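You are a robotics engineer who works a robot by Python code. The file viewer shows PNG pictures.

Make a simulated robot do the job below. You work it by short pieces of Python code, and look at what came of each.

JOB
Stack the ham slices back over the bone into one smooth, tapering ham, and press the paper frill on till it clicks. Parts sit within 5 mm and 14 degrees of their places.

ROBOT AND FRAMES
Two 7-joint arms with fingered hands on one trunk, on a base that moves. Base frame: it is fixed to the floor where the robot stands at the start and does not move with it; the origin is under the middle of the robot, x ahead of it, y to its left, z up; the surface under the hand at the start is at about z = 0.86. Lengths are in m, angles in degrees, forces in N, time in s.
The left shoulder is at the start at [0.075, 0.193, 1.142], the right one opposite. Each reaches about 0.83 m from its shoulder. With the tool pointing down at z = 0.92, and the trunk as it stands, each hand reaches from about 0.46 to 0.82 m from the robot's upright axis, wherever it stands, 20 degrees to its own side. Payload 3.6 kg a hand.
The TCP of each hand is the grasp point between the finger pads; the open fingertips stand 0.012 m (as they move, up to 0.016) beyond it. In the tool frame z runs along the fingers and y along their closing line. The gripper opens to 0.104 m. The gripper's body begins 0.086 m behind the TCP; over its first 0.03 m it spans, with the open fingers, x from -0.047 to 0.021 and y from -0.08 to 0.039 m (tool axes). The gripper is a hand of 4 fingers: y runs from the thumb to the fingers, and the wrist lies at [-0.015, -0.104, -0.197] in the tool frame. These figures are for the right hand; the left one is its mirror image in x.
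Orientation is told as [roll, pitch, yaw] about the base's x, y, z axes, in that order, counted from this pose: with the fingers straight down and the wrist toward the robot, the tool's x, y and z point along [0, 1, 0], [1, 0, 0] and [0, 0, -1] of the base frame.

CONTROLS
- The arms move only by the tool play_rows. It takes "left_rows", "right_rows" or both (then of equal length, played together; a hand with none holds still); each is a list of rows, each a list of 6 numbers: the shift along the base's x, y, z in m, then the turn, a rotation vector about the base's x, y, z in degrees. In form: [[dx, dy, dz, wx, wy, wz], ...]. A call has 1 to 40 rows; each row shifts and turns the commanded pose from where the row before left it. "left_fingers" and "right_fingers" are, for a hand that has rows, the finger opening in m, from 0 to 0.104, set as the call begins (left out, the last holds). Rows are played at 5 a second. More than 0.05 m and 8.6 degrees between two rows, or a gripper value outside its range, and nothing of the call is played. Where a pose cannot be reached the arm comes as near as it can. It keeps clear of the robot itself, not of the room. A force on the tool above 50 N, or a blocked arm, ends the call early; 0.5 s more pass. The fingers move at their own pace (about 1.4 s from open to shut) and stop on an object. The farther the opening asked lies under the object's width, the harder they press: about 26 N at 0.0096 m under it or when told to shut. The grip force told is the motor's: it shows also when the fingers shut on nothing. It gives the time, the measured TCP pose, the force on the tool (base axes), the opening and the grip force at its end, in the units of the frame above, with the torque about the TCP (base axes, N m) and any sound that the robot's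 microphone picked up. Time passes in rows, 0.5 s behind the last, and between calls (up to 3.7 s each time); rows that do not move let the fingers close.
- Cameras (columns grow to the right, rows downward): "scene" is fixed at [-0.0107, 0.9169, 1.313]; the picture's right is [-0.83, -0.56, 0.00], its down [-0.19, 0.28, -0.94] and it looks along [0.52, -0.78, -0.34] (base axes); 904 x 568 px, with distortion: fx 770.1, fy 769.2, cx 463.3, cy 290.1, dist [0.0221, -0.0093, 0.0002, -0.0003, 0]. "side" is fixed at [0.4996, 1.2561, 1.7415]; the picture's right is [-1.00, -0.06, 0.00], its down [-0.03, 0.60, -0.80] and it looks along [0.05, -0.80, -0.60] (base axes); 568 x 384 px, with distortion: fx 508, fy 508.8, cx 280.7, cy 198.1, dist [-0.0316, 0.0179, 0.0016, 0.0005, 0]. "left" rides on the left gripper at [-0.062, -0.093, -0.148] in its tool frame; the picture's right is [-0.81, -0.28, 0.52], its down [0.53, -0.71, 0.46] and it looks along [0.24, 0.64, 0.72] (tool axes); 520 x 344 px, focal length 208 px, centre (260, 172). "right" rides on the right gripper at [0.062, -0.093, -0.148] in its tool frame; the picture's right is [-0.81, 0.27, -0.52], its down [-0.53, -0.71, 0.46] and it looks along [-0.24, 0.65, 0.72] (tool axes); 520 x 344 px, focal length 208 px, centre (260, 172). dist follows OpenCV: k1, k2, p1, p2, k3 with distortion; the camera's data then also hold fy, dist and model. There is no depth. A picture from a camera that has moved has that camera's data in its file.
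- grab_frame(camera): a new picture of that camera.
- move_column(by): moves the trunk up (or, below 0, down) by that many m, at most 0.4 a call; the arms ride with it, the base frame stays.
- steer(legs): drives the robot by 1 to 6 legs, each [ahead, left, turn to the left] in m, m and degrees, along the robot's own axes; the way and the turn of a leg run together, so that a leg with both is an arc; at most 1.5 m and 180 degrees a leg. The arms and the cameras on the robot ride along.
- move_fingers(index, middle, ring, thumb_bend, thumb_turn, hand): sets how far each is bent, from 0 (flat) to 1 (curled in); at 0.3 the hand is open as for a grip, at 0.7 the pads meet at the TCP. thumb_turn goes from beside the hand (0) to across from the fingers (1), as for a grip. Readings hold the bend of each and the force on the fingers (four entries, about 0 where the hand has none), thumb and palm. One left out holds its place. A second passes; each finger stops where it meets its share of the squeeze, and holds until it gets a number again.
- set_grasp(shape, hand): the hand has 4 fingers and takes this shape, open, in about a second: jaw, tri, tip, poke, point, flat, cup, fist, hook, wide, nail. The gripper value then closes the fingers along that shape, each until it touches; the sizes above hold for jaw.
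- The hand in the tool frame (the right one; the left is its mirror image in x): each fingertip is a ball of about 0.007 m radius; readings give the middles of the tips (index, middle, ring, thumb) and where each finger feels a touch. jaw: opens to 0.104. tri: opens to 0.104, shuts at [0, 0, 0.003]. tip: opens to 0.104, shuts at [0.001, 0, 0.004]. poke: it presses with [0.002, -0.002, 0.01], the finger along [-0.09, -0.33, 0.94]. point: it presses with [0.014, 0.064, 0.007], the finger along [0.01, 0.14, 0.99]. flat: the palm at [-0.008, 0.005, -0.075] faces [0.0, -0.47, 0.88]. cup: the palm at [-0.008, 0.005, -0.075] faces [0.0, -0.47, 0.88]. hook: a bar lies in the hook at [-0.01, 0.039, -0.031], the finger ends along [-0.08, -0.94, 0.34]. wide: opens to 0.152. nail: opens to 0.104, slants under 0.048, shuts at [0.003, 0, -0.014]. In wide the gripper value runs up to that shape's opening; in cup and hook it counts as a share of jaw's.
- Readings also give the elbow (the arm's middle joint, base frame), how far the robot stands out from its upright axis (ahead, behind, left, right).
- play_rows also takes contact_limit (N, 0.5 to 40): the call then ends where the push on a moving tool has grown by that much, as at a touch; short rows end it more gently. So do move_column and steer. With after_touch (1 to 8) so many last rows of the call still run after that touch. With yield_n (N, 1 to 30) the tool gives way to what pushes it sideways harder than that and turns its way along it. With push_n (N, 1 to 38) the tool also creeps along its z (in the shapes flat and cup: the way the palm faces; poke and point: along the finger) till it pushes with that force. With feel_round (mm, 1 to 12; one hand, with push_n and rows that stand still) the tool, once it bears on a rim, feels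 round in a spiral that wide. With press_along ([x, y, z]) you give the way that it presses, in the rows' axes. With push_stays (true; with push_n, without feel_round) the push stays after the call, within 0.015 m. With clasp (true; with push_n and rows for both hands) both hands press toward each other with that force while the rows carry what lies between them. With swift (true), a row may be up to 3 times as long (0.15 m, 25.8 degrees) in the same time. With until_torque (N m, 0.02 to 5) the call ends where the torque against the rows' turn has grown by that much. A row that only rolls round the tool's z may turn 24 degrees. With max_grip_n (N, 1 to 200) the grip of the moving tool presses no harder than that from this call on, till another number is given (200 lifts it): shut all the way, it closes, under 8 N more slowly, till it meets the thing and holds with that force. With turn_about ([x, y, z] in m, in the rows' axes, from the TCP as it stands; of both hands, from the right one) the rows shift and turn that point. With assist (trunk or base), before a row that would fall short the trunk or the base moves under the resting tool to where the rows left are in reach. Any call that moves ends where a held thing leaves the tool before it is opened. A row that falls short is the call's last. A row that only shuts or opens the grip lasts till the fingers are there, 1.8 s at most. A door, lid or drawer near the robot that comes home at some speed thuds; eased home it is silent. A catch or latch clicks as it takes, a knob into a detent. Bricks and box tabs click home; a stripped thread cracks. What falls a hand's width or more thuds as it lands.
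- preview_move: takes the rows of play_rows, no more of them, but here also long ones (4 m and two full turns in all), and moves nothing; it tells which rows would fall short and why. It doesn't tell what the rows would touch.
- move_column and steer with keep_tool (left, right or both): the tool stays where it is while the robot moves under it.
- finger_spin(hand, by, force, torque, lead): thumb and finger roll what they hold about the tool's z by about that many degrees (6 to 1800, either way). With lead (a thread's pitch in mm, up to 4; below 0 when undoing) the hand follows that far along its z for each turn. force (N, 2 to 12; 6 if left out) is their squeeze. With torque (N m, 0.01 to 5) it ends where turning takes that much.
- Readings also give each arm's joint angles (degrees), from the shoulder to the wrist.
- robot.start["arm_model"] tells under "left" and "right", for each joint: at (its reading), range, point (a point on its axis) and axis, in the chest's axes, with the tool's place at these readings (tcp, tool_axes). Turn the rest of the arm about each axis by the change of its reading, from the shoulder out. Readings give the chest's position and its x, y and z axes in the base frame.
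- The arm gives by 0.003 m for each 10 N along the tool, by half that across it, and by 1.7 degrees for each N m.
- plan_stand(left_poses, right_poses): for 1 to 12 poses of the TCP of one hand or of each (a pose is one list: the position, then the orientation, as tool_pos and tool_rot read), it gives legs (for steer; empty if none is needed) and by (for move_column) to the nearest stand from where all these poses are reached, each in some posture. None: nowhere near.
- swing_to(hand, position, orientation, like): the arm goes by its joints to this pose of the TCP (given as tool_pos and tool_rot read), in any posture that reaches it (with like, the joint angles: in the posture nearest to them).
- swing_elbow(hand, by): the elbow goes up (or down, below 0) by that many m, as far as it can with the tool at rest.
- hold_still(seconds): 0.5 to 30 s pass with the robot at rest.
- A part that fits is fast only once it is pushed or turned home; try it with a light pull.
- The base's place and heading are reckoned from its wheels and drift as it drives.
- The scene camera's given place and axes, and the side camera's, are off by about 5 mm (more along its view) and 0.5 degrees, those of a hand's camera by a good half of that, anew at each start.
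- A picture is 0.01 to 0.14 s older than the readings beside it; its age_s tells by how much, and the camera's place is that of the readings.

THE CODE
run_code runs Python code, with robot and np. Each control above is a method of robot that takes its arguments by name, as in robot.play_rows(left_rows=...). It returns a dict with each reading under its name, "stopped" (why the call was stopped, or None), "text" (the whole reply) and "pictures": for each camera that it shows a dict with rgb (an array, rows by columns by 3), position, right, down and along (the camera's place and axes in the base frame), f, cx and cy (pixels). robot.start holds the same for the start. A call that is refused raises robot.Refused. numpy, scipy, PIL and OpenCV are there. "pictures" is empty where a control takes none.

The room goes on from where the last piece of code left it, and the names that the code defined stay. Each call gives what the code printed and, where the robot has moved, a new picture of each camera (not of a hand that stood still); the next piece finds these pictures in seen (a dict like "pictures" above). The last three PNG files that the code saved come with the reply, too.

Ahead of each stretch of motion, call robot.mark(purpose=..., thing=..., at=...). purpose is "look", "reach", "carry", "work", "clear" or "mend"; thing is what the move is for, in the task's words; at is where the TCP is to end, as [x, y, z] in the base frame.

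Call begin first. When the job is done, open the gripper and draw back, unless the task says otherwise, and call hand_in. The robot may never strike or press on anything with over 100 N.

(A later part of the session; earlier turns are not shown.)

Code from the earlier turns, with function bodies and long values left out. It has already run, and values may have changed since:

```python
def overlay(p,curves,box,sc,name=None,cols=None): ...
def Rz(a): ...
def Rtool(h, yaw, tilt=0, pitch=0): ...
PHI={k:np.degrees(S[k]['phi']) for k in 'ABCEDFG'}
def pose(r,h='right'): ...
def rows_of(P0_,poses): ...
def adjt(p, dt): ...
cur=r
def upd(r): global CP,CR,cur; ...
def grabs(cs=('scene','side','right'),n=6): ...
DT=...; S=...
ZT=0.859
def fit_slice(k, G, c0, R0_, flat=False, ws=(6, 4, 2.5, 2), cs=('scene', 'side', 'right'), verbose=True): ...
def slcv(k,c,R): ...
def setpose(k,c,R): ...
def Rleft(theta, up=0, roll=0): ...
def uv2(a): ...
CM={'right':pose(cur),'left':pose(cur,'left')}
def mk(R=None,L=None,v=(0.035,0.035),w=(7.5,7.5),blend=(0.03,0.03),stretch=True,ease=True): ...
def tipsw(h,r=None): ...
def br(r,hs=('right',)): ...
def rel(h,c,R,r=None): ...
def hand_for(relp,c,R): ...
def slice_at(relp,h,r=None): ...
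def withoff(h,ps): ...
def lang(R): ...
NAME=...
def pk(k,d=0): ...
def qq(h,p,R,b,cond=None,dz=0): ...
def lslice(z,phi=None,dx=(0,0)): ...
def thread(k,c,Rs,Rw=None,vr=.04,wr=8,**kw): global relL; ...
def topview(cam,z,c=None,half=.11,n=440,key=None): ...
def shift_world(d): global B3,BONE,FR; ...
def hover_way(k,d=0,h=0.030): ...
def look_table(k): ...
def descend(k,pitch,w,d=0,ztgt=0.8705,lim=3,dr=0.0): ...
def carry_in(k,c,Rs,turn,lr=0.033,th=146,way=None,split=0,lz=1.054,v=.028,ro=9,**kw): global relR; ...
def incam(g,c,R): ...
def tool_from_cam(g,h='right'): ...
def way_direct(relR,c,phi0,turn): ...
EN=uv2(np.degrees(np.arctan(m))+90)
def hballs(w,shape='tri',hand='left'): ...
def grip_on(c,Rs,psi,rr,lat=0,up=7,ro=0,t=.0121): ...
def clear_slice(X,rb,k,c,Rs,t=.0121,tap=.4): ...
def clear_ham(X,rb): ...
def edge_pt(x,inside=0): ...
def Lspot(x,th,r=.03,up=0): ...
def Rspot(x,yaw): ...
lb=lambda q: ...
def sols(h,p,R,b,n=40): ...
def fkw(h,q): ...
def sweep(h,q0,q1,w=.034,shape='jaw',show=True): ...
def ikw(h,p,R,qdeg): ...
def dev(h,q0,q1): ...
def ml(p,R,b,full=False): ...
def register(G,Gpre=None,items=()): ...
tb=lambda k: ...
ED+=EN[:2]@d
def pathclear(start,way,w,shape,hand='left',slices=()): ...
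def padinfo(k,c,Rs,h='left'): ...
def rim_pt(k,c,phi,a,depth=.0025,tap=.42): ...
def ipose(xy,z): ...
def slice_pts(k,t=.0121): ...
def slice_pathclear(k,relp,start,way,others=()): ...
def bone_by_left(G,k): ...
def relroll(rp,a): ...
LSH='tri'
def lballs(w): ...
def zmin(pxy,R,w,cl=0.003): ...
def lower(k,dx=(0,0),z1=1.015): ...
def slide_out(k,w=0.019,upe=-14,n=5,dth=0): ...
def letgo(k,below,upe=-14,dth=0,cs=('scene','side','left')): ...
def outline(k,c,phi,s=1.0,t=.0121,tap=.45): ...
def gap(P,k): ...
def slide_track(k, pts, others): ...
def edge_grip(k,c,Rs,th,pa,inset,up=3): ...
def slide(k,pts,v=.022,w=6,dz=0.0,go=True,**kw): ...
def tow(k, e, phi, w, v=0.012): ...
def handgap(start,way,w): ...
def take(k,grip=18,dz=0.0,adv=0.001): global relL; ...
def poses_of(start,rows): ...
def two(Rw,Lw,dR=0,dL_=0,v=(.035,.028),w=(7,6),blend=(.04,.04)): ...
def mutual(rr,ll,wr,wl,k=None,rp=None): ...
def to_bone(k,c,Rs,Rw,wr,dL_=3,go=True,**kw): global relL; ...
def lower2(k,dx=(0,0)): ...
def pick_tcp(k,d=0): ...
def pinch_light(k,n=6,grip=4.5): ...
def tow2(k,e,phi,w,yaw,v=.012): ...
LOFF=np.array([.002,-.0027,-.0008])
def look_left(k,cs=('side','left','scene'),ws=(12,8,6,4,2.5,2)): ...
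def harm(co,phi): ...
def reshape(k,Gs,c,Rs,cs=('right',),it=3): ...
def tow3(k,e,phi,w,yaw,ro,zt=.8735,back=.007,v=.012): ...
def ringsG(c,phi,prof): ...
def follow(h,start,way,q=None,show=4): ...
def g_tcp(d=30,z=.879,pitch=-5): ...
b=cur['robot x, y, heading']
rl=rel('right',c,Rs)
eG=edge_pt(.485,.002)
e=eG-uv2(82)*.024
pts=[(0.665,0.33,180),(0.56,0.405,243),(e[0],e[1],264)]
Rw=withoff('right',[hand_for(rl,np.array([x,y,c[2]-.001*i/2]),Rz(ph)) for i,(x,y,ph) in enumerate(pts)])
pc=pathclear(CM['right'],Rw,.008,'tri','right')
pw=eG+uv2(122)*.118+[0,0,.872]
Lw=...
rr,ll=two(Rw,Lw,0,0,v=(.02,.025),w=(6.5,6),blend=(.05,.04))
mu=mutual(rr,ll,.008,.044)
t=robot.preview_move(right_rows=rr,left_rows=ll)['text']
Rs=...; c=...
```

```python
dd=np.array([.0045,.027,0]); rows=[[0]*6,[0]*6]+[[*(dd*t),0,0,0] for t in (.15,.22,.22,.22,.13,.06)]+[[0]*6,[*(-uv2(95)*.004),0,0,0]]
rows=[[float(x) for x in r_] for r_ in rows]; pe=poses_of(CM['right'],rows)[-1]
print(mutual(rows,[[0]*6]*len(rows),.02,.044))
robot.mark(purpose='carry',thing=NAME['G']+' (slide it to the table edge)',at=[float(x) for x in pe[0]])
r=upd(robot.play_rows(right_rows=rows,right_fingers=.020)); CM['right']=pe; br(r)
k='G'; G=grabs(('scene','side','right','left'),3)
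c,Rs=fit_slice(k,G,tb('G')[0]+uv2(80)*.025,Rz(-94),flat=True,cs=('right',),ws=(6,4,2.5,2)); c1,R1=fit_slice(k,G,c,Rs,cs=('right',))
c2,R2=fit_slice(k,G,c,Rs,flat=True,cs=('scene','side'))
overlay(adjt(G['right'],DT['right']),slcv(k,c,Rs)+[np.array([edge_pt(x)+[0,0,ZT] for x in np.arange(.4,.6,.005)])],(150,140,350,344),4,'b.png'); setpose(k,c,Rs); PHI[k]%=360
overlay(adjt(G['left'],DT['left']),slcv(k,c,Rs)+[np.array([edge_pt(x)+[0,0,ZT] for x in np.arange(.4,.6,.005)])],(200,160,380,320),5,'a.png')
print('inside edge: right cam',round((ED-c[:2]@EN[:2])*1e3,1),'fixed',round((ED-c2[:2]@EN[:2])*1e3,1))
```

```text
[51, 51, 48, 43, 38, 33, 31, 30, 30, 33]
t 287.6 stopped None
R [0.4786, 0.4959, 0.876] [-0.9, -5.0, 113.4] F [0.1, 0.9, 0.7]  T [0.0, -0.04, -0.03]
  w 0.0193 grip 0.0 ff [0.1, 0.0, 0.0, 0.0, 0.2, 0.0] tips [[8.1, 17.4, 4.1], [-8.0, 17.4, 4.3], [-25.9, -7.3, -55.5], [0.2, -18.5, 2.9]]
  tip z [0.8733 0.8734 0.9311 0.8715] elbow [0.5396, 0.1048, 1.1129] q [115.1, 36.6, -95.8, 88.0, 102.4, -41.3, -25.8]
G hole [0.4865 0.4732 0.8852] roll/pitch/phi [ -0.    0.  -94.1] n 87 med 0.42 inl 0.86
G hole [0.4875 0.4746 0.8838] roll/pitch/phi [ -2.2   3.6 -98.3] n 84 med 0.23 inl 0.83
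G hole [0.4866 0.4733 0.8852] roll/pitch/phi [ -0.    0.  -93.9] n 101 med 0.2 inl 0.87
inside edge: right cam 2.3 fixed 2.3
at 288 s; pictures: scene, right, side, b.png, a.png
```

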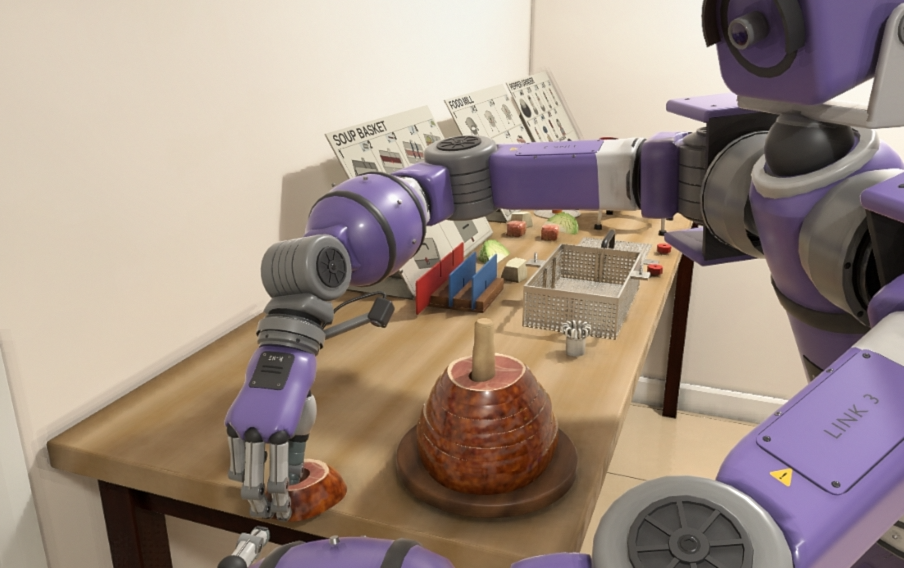

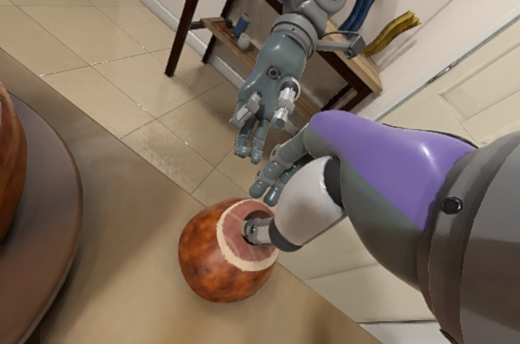

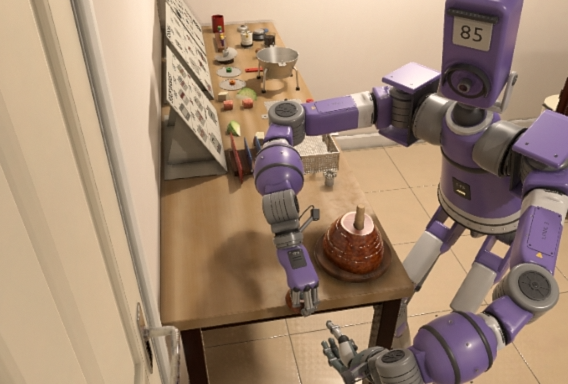

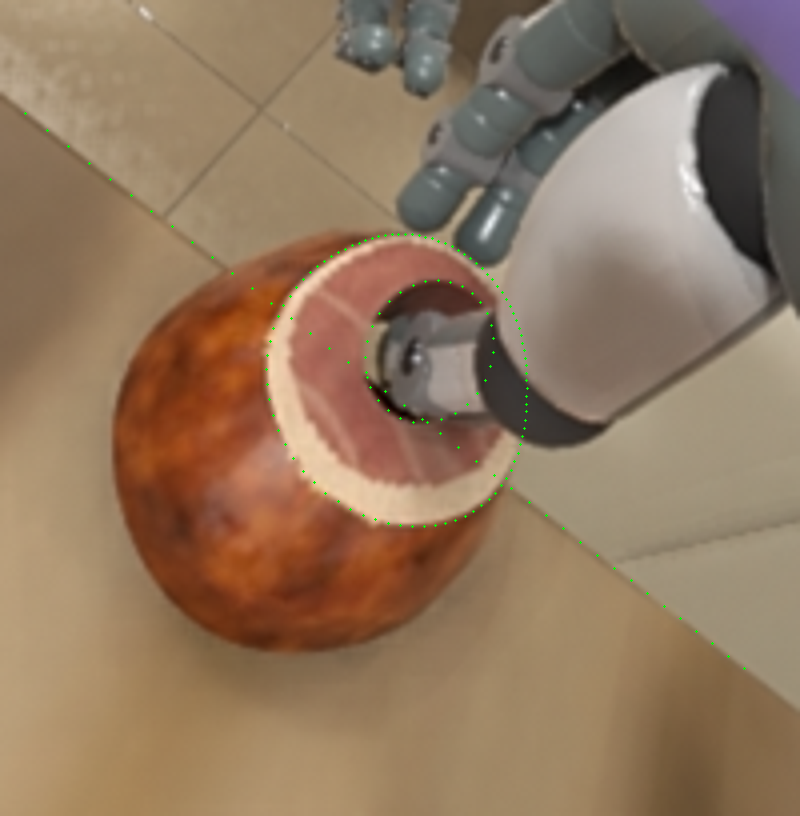

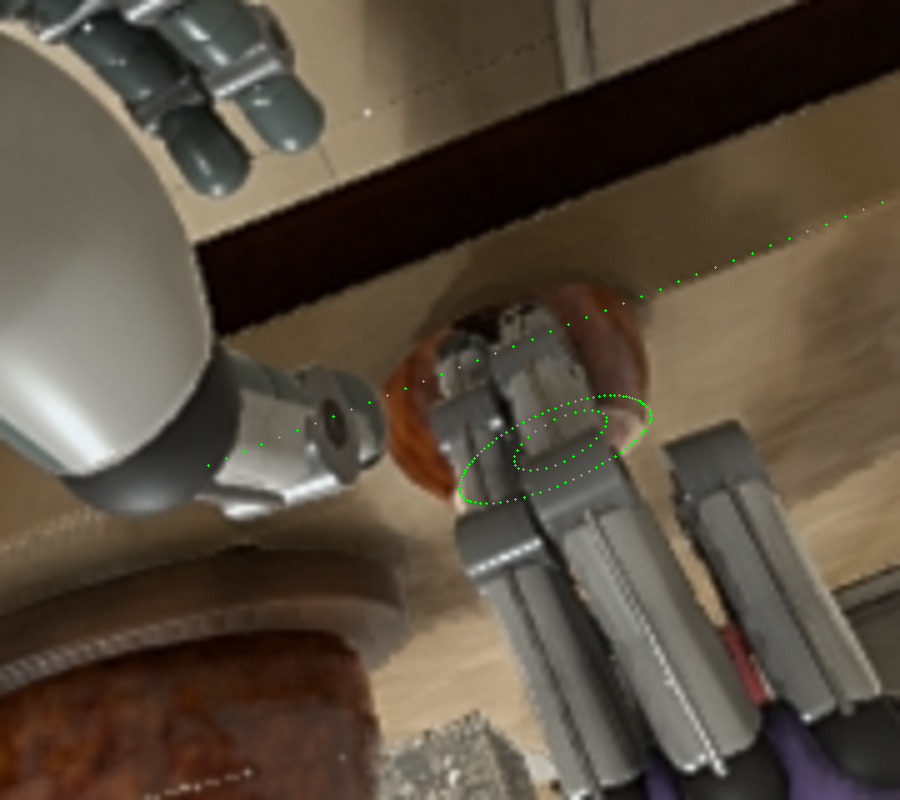

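```python
c=np.array([.4866,.4733,.8852]); Rs=Rz(-94); setpose('G',c,Rs); PHI['G']%=360
R=Rleft(121,-1); pG=c+uv2(126)*.0195+[0,0,-.0128]-R@[0,0,.0033]
way=[(pG+uv2(121)*.028,R),(pG,R)]
print(pG,pathclear(CM['left'],way,.044,LSH,slices=[('G',c,Rs)]),'closed',pathclear((pG,R),[(pG+[0,0,.0001],R)],.024,LSH))
Lw=withoff('left',[(pG-LOFF+uv2(121)*.028,R),(pG-LOFF,R)])
p0,R0c=CM['right']; Rw=[(p0+[0,0,.028]-uv2(113)*.001,R0c),(p0+[.008,-.004,.055],R0c),(np.array([.512,.478,.948]),Rtool('right',105,0,-4))]
rr=mk(R=Rw,v=(.012,.03),w=(4,6),blend=(.006,.02))['right_rows']
ll=[[0.]*6]*4+mk(L=Lw,v=(.03,.012),w=(7,3),blend=(.03,.004))['left_rows']; n=max(len(rr),len(ll)); rr+=[[0.]*6]*(n-len(rr)); ll+=[[0.]*6]*(n-len(ll))
mu=mutual(rr,ll,.02,.044); print(n,mu); t=robot.preview_move(right_rows=rr,left_rows=ll)['text']; print([l for l in t.split('\n') if 'fingertips' not in l])
```

```text
[0.4734 0.4919 0.8725] {'bone': 164.9, 'stack': 119.4, 'board': 86.2, 'table': 6.0, 'G': 8.8} closed {'bone': 164.9, 'stack': 119.4, 'board': 86.1, 'table': 5.9}
13 [34, 38, 44, 52, 55, 54, 56, 58, 56, 49, 42, 37, 35]
['every row is in reach']
at 288 s; pictures: scene, side
```

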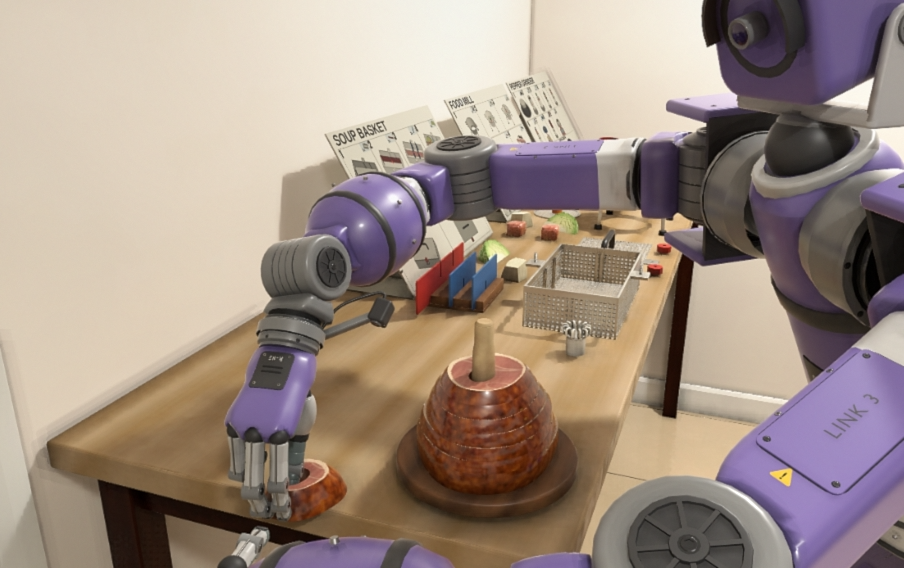

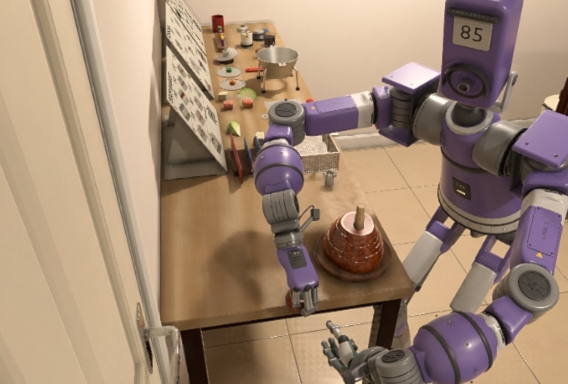

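```python
robot.mark(purpose='reach',thing=NAME['G'],at=[float(v) for v in Lw[-1][0]])
r=upd(robot.play_rows(right_rows=rr,left_rows=ll,contact_limit=3)); br(r,('left','right'))
if r['stopped']: CM['right']=pose(r,'right'); CM['left']=pose(r,'left')
else: CM['right']=Rw[-1]; CM['left']=Lw[-1]
G=grabs(('scene','side','right','left'),3)
c1,R1=fit_slice('G',G,c,Rs,flat=True,cs=('right',),ws=(4,3,2)); fit_slice('G',G,c,Rs,flat=True,cs=('scene','side'),ws=(4,3,2)); c2,R2=fit_slice('G',G,c,Rs,cs=('left',),ws=(4,3,2)); padinfo('G',c1,R1); padinfo('G',c2,R2)
tp=tipsw('left')
def ball(cam,p,r=.007):
    d=p-cam['position']; d/=np.linalg.norm(d); u=np.cross(d,[0,0,1]); u/=np.linalg.norm(u); v=np.cross(d,u); a=np.linspace(0,2*np.pi,24)[:,None]; return p+r*(u*np.cos(a)+v*np.sin(a))
for cn,box,sc,fn,(cc,RR_) in (('right',(150,130,310,290),6,'a.png',(c1,R1)),('left',(190,150,350,290),6,'b.png',(c2,R2))):
    C=adjt(G[cn],DT[cn]); overlay(C,slcv('G',cc,RR_)+[ball(C,p) for p in tp[[0,1,3]]],box,sc,fn)
```

```text
t 293.4 stopped None
L [0.4696, 0.4951, 0.8746] [-7.0, 88.9, 113.9] F [-0.8, 0.4, 0.7]  T [0.01, 0.02, 0.0]
  w 0.0411 grip 0.0 ff [0.0, 0.0, 0.1, 0.1, 0.0, 0.0] tips [[-9.0, 28.9, 4.0], [8.6, 30.1, 4.2], [24.6, -7.2, -56.1], [1.4, -29.2, 2.8]]
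  tip z [0.8457 0.8444 0.8828 0.9037] elbow [0.081, 0.5815, 1.0224] q [95.5, 26.4, -73.3, 63.1, -60.6, 69.9, -81.3]
R [0.5122, 0.4779, 0.9455] [0.0, -4.4, 105.2] F [0.7, 0.3, -0.5]  T [0.02, 0.03, 0.01]
  w 0.0193 grip 0.1 ff [0.0, 0.0, 0.0, 0.0, 0.0, 0.1] tips [[8.1, 17.4, 4.1], [-8.0, 17.4, 4.3], [-25.9, -7.3, -55.5], [0.2, -18.5, 2.9]]
  tip z [0.9427 0.9425 1.0003 0.9412] elbow [0.5472, 0.0798, 1.147] q [123.4, 41.6, -94.9, 90.7, 103.0, -46.9, -16.4]
G hole [0.4869 0.4724 0.8852] roll/pitch/phi [ -0.   -0.  -94.8] n 121 med 0.28 inl 0.98
G hole [0.4868 0.4733 0.8852] roll/pitch/phi [ -0.    0.  -97.1] n 171 med 0.16 inl 0.94
G hole [0.4843 0.4727 0.8863] roll/pitch/phi [  0.3  -0.3 -97.5] n 89 med 0.11 inl 0.98
   index angle 202 r 25.6 inside top rim -2.7 n -39.5
   middle angle 241 r 27.3 inside top rim -4.5 n -40.8
   ring angle 234 r 88.7 inside top rim -65.9 n -2.4
   thumb angle 226 r 25.4 inside top rim -2.6 n 18.5
   hand in slice frame (psi,up,roll) [-144.3   -1.1    0.1]
   index angle 200 r 24.9 inside top rim -2.0 n -40.5
   middle angle 241 r 25.4 inside top rim -2.5 n -41.7
   ring angle 236 r 86.6 inside top rim -63.8 n -2.8
   thumb angle 225 r 23.4 inside top rim -0.6 n 17.6
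   hand in slice frame (psi,up,roll) [-141.6   -1.5    0. ]
at 293 s; pictures: scene, right, left, side, a.png, b.png
```

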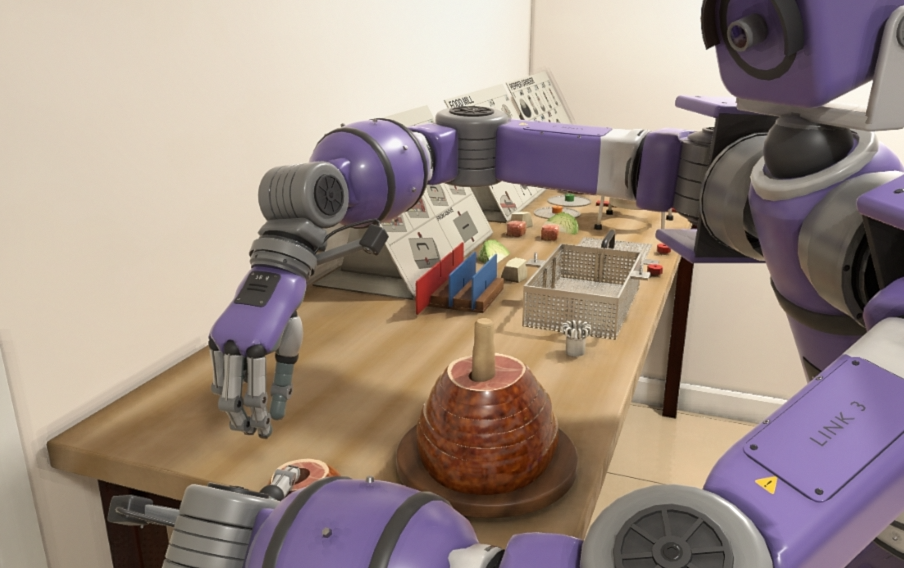

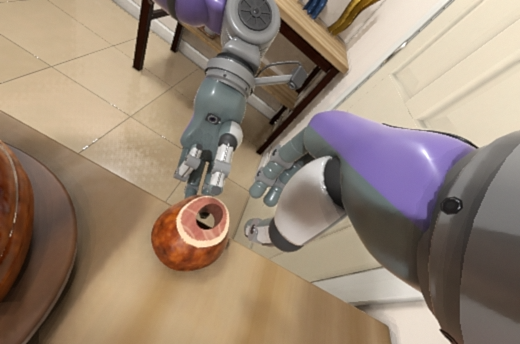

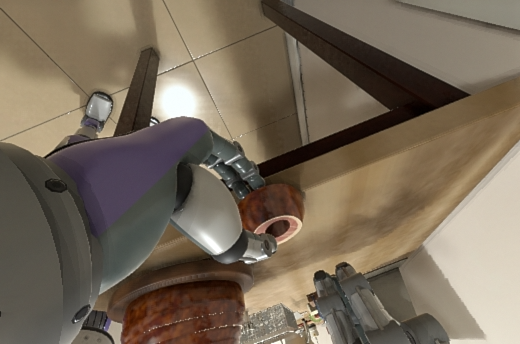

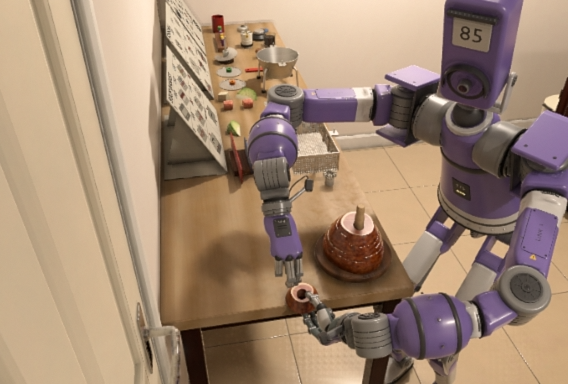

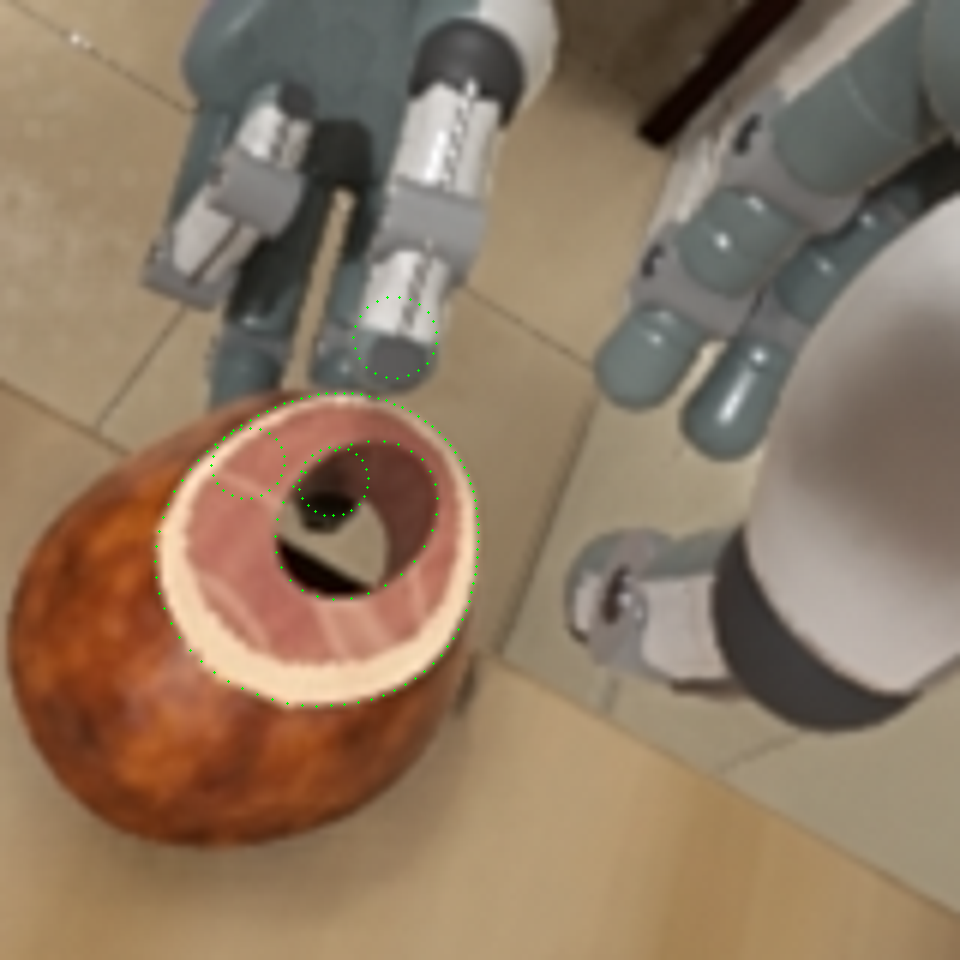

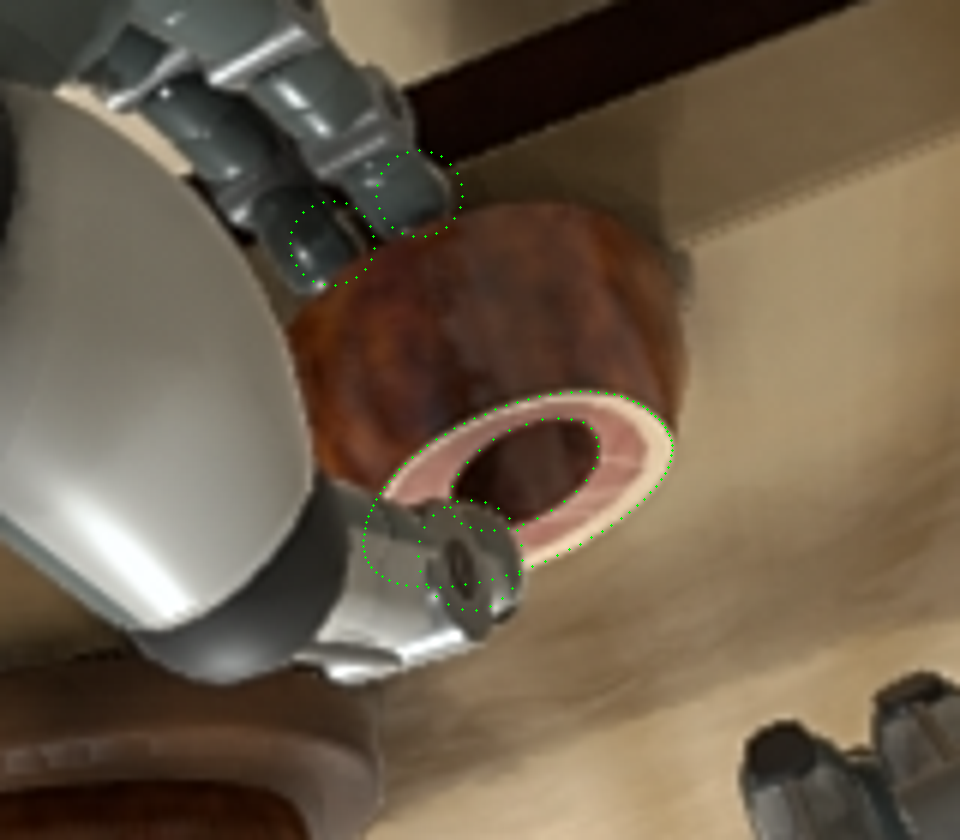

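```python
d=-uv2(121)*.0057+uv2(31)*.001+[0,0,-.0015]
robot.mark(purpose='reach',thing=NAME['G'],at=[float(v) for v in CM['left'][0]+d])
r=upd(robot.play_rows(left_rows=[[float(x) for x in d/2]+[0,0,0]]*2,contact_limit=3)); br(r,('left',))
CM['left']=(CM['left'][0]+d,CM['left'][1])
def lookG(c,Rs,flat=True):
    G=grabs(('scene','side','right','left'),3)
    c1,R1=fit_slice('G',G,c,Rs,flat=flat,cs=('right',),ws=(4,3,2)); c2,R2=fit_slice('G',G,c+[-.002,0,.001],Rs,cs=('left',),ws=(4,3,2)); padinfo('G',c1,R1); padinfo('G',c2,R2)
    tp=tipsw('left')
    for cn,box,sc,fn,(cc,RR_) in (('right',(150,130,310,290),6,'a.png',(c1,R1)),('left',(190,150,350,290),6,'b.png',(c2,R2))):
        C=adjt(G[cn],DT[cn]); overlay(C,slcv('G',cc,RR_)+[ball(C,p) for p in tp[[0,1,3]]],box,sc,fn)
    return G,c1,R1,c2,R2
G,c1,R1,c2,R2=lookG(np.array([.4868,.4728,.8852]),Rz(-96))
```

```text
t 294.2 stopped None
L [0.4724, 0.491, 0.87] [-6.1, 88.9, 114.8] F [0.5, 1.5, -0.3]  T [0.01, 0.01, -0.02]
  w 0.0411 grip 0.1 ff [0.0, 0.1, 0.0, 0.1, 0.1, 0.0] tips [[-9.0, 28.9, 4.0], [9.1, 29.4, 3.7], [24.6, -7.2, -56.1], [1.4, -29.2, 2.8]]
  tip z [0.841  0.8405 0.8782 0.8991] elbow [0.0796, 0.5728, 1.0181] q [95.4, 25.5, -73.4, 62.4, -60.8, 69.6, -81.4]
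G hole [0.4869 0.4726 0.8852] roll/pitch/phi [  0.   -0.  -93.2] n 104 med 0.32 inl 0.99
G hole [0.4846 0.4707 0.8854] roll/pitch/phi [  0.4  -0.6 -95.4] n 88 med 0.13 inl 0.97
   index angle 197 r 20.7 inside top rim 2.2 n -44.1
   middle angle 245 r 23.5 inside top rim -0.5 n -44.7
   ring angle 233 r 83.9 inside top rim -61.1 n -7.0
   thumb angle 227 r 20.4 inside top rim 2.4 n 13.9
   hand in slice frame (psi,up,roll) [-145.9   -1.1    0.1]
   index angle 193 r 22.7 inside top rim 0.2 n -44.1
   middle angle 239 r 23.0 inside top rim -0.1 n -44.7
   ring angle 233 r 83.4 inside top rim -60.6 n -6.2
   thumb angle 221 r 20.2 inside top rim 2.6 n 13.9
   hand in slice frame (psi,up,roll) [-143.7   -1.8    0.2]
at 294 s; pictures: scene, left, side, a.png, b.png
```

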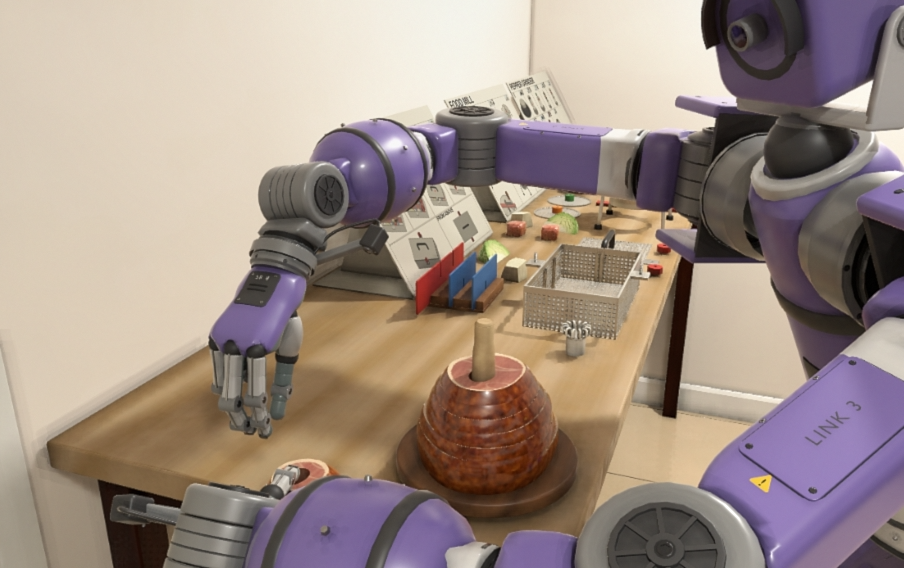

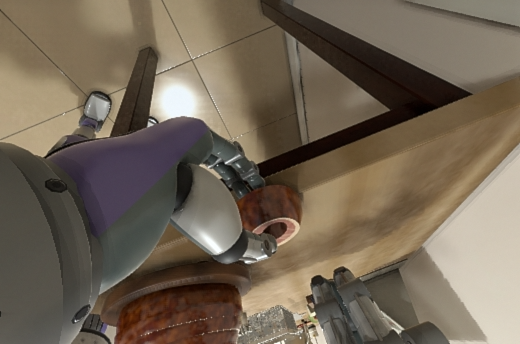

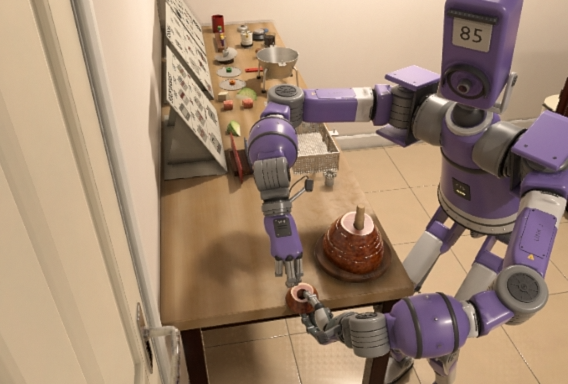

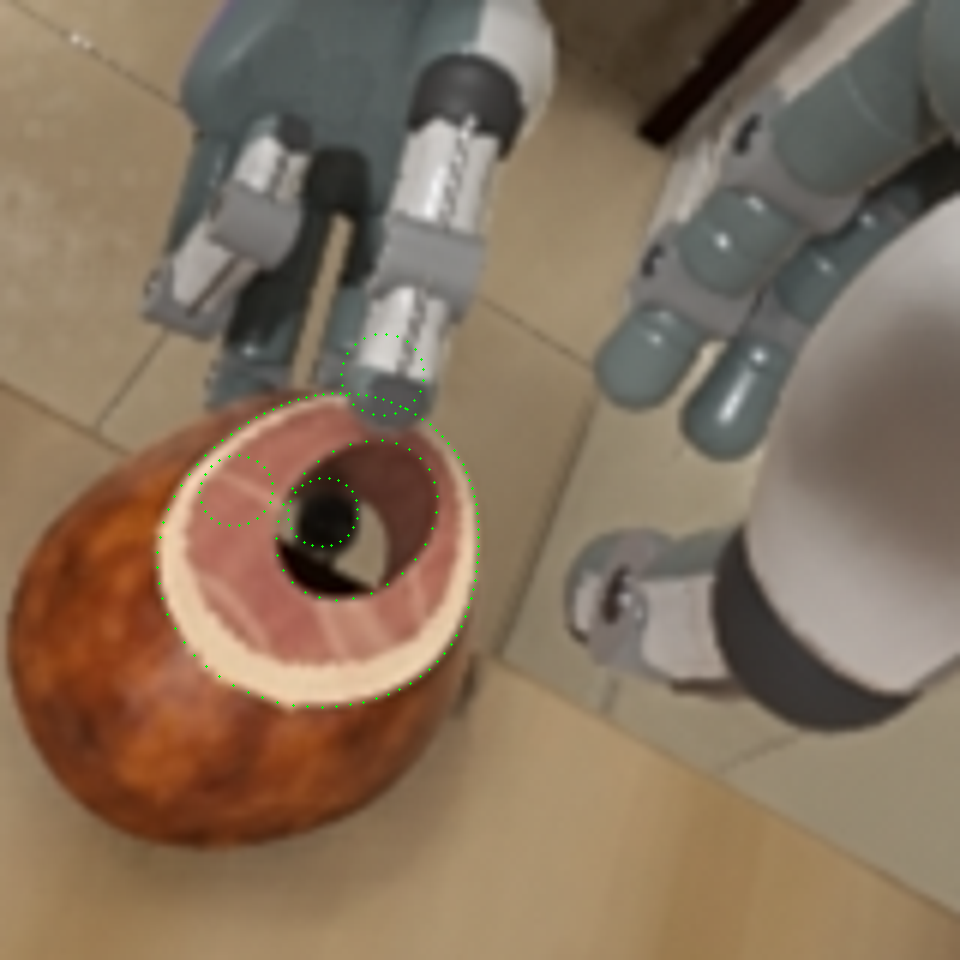

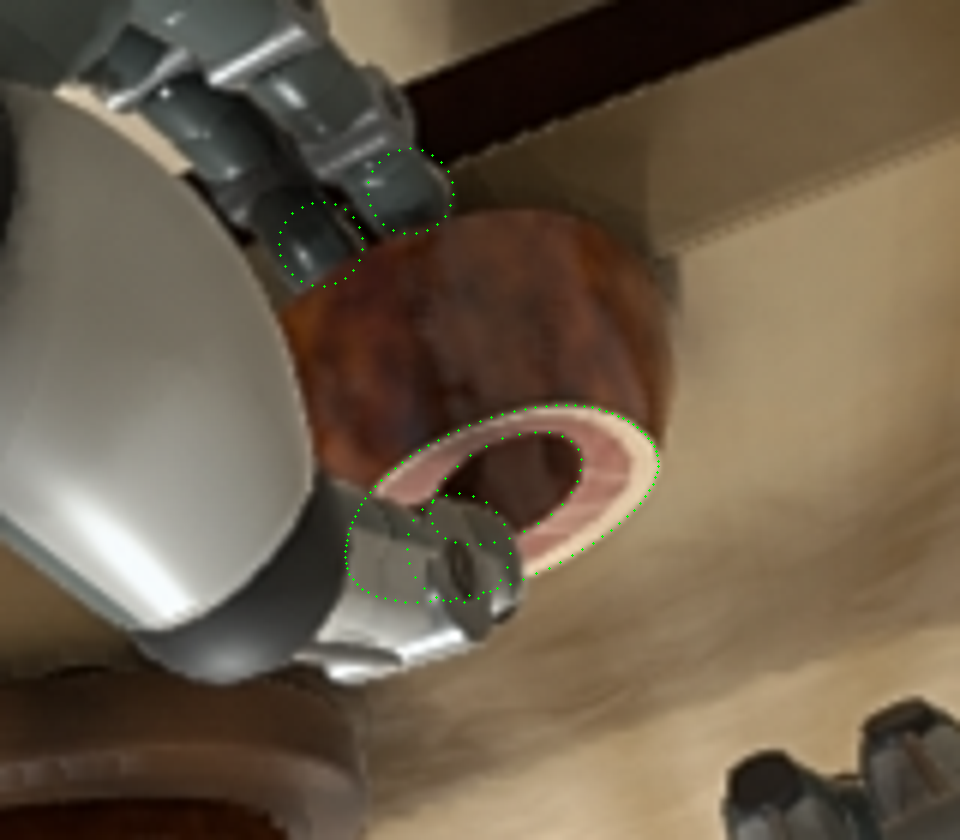

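```python
print(DT)
def tool_from_cam(p,h):
    s=1 if h=='right' else -1
    M=np.array([[-.81,.27*s*1,-.52*s],[-.53*s,-.71,.46],[-.24*s,.65,.72]]) if h=='right' else np.array([[-0.81,-0.28,0.52],[0.53,-0.71,0.46],[0.24,0.64,0.72]])
    return M
for i in range(4):
    f=robot.grab_frame(camera='left'); p=f['pictures']['left']; print(np.round(p['position'],4),np.round(p['along'],4),f.get('left_tool_pos'),f.get('left_tool_rot'))
print(G['left']['position'],G['left']['along'],cur['left_tool_pos'],cur['left_tool_rot'])
```

```text
{'scene': array([ 0.5524, -5.5855,  0.1626, -0.2307, -0.2834, -0.5099]), 'side': array([ 8.8597, -2.6463, -2.1014, -0.2896,  0.0795, -0.1272]), 'left': array([ 3.6836, -0.0048, -1.8297, -0.2041,  0.1826, -0.2609]), 'right': array([-1.114 ,  2.8792,  1.7806, -0.3235, -0.1087,  0.2754])}
[0.4494 0.6493 0.9669] [ 0.1578 -0.7352 -0.6592] None None
[0.4494 0.6493 0.9669] [ 0.1578 -0.7352 -0.6592] None None
[0.4494 0.6493 0.9669] [ 0.1578 -0.7352 -0.6592] None None
[0.4494 0.6493 0.9669] [ 0.1578 -0.7352 -0.6592] None None
[0.4494 0.6493 0.9669] [ 0.1578 -0.7352 -0.6592] [0.4724, 0.491, 0.87] [-6.1, 88.9, 114.8]
at 294 s; pictures: none, as the robot has not moved
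```

```python
p0,R0c=CM['left']; th,up,ro=lang(R0c); Rn=Rleft(th,up-4.5,ro); d=-uv2(121)*.0008+uv2(31)*.0007+[0,0,.0022]
rows=rows_of(CM['left'],[(p0+d/2,Rleft(th,up-2.25,ro)),(p0+d,Rn)])+[[0]*6]
robot.mark(purpose='reach',thing=NAME['G'],at=[float(v) for v in p0+d])
r=upd(robot.play_rows(left_rows=rows,left_fingers=0.035)); CM['left']=(p0+d,Rn); br(r,('left',))
def lookG(c,Rs,flat=True):
    G=grabs(('scene','side','right','left'),3)
    c1,R1=fit_slice('G',G,c,Rs,flat=flat,cs=('right',),ws=(4,3,2)); c2,R2=fit_slice('G',G,c+[-.002,-.001,.001],Rs,cs=('left',),ws=(4,3,2))
    p,R=pose(cur,'left'); pc=G['left']['position']-R@[-.062,-.093,-.148]; print('tcp by camera pose minus reading',np.round((pc-p)*1e3,1))
    padinfo('G',c1,R1); padinfo('G',c2,R2)
    tp=tipsw('left')
    for cn,box,sc,fn,(cc,RR_) in (('right',(150,130,310,290),6,'a.png',(c1,R1)),('left',(190,150,350,290),6,'b.png',(c2,R2))):
        C=adjt(G[cn],DT[cn]); overlay(C,slcv('G',cc,RR_)+[ball(C,p) for p in tp[[0,1,3]]],box,sc,fn)
    return G,c1,R1,c2,R2
G,c1,R1,c2,R2=lookG(np.array([.4868,.4728,.8852]),Rz(-95))
```

```text
t 295.3 stopped None
L [0.4735, 0.4895, 0.8744] [0.8, 84.1, 121.9] F [0.0, 0.2, -0.6]  T [0.0, 0.02, 0.02]
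  w 0.0342 grip 0.1 ff [0.1, 0.0, 0.0, 0.1, 0.0, 0.1] tips [[-8.9, 25.8, 3.4], [8.9, 25.2, 4.1], [24.6, -7.2, -56.1], [0.2, -27.7, 3.0]]
  tip z [0.8484 0.8489 0.8874 0.9016] elbow [0.0829, 0.58, 1.0328] q [98.1, 25.9, -75.7, 65.2, -64.2, 69.3, -76.5]
G hole [0.4867 0.4725 0.8852] roll/pitch/phi [  0.   -0.  -92.9] n 104 med 0.32 inl 1.0
G hole [0.4856 0.4647 0.8836] roll/pitch/phi [  0.9  -1.3 -92.3] n 91 med 0.15 inl 0.95
tcp by camera pose minus reading [-1.1  1.1  1.1]
   index angle 197 r 21.6 inside top rim 1.4 n -36.8
   middle angle 244 r 23.0 inside top rim -0.1 n -36.3
   ring angle 234 r 81.1 inside top rim -58.3 n 2.2
   thumb angle 224 r 15.8 inside top rim 7.0 n 16.4
   hand in slice frame (psi,up,roll) [-146.    -5.9   -0.1]
   index angle 191 r 29.9 inside top rim -7.0 n -34.5
   middle angle 227 r 27.7 inside top rim -4.9 n -33.9
   ring angle 228 r 85.3 inside top rim -62.5 n 6.1
   thumb angle 207 r 21.2 inside top rim 1.6 n 18.6
   hand in slice frame (psi,up,roll) [-146.6   -7.5   -0.1]
at 295 s; pictures: scene, left, side, a.png, b.png
```

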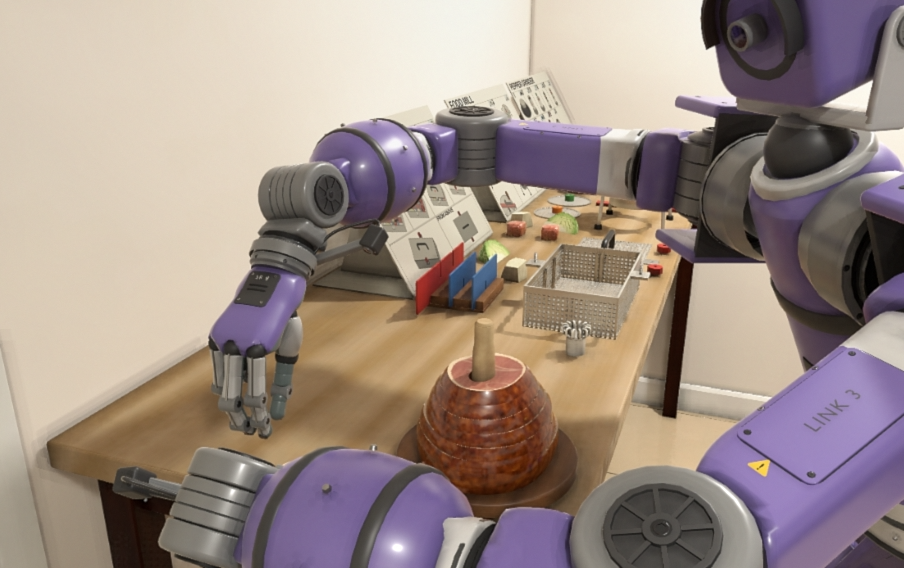

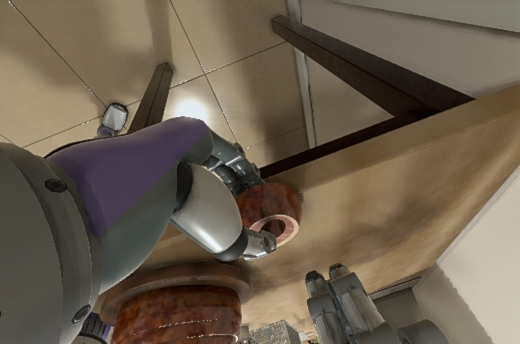

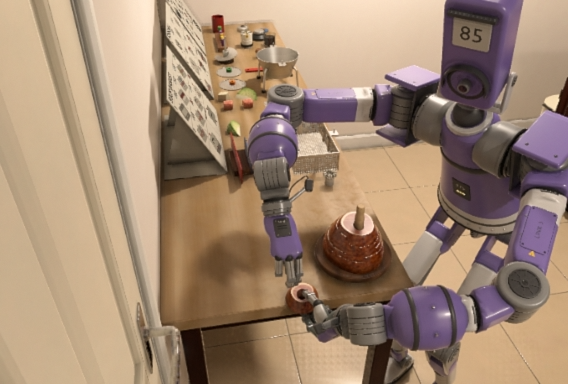

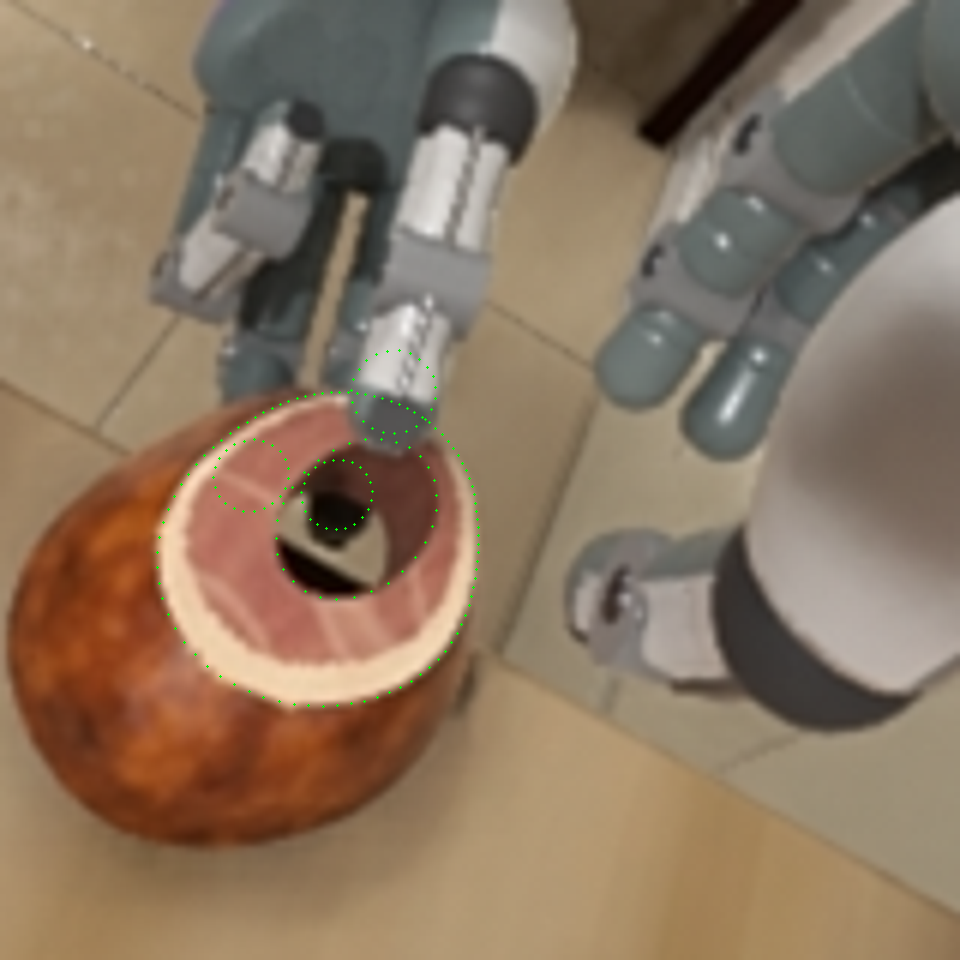

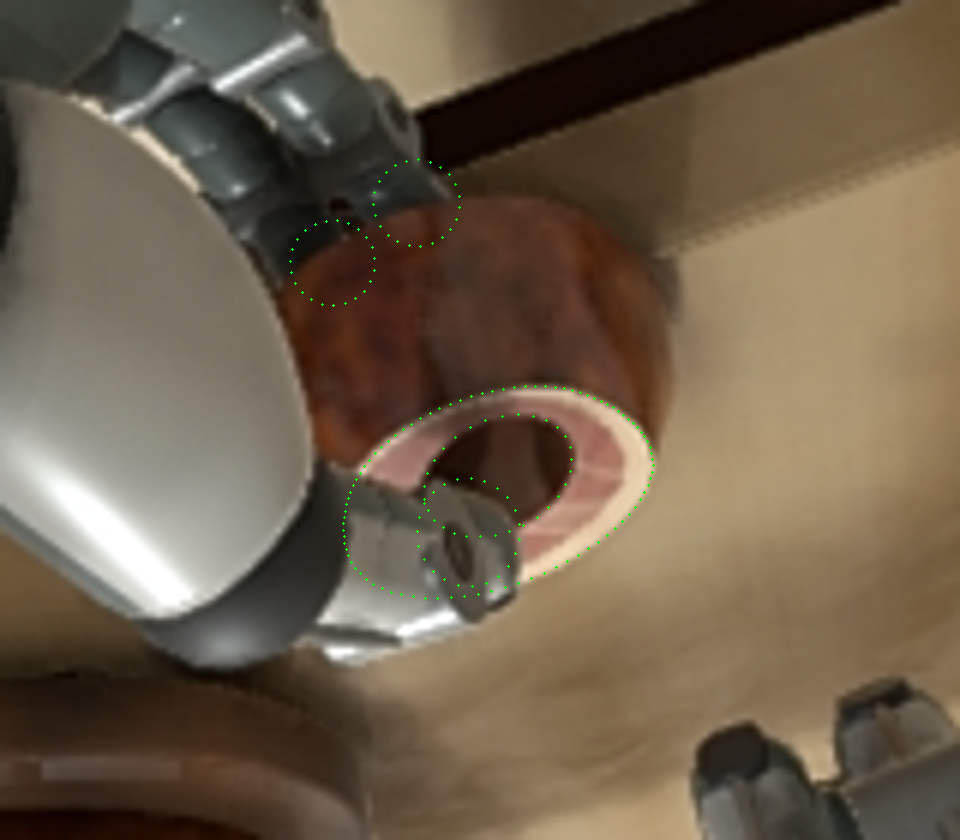

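```python
d=np.array([0,0,.0025])
robot.mark(purpose='reach',thing=NAME['G'],at=[float(v) for v in CM['left'][0]+d])
r=upd(robot.play_rows(left_rows=[[0,0,.0025,0,0,0]]+[[0]*6]*5,left_fingers=0.0,max_grip_n=5)); CM['left']=(CM['left'][0]+d,CM['left'][1]); br(r,('left',))
G,c1,R1,c2,R2=lookG(np.array([.4868,.4728,.8852]),Rz(-95),flat=False)
```

```text
t 296.7 stopped None
L [0.4727, 0.4895, 0.8762] [0.7, 84.1, 121.7] F [0.0, -0.4, -0.2] [-0.06, 0.3, -0.06] T [-0.02, 0.0, -0.01]
  w 0.0206 grip 5.3 ff [3.3, 2.2, 0.0, 0.0, 4.9, 0.0] tips [[-9.7, 16.9, 5.2], [9.4, 18.4, 4.3], [24.9, -6.5, -60.6], [0.0, -18.6, 3.2]]
  touch [[-8.3, 12.2, 4.0], [9.3, 13.0, 3.5], None, [0.0, -13.6, 2.9]]
  tip z [0.8588 0.8575 0.8889 0.8944] elbow [0.0843, 0.5823, 1.0331] q [98.3, 26.1, -75.7, 65.5, -64.1, 69.3, -76.2]
G hole [0.4872 0.4728 0.8853] roll/pitch/phi [ -2.3   4.6 -96.1] n 101 med 0.13 inl 0.98
G hole [0.4849 0.4664 0.8868] roll/pitch/phi [ -0.7   2.3 -95.5] n 79 med 0.11 inl 0.92
tcp by camera pose minus reading [-1.4  2.1  0.9]
   index angle 198 r 16.9 inside top rim 6.1 n -28.1
   middle angle 256 r 21.7 inside top rim 1.4 n -29.3
   ring angle 236 r 86.3 inside top rim -63.5 n -3.2
   thumb angle 229 r 17.8 inside top rim 5.0 n 7.6
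   hand in slice frame (psi,up,roll) [-143.1   -0.8   -1. ]
   index angle 190 r 24.1 inside top rim -1.1 n -29.0
   middle angle 237 r 24.1 inside top rim -1.3 n -30.2
   ring angle 232 r 88.9 inside top rim -66.1 n -0.9
   thumb angle 212 r 21.3 inside top rim 1.5 n 6.7
   hand in slice frame (psi,up,roll) [-143.6   -3.7   -0.9]
at 297 s; pictures: scene, left, side, a.png, b.png
```

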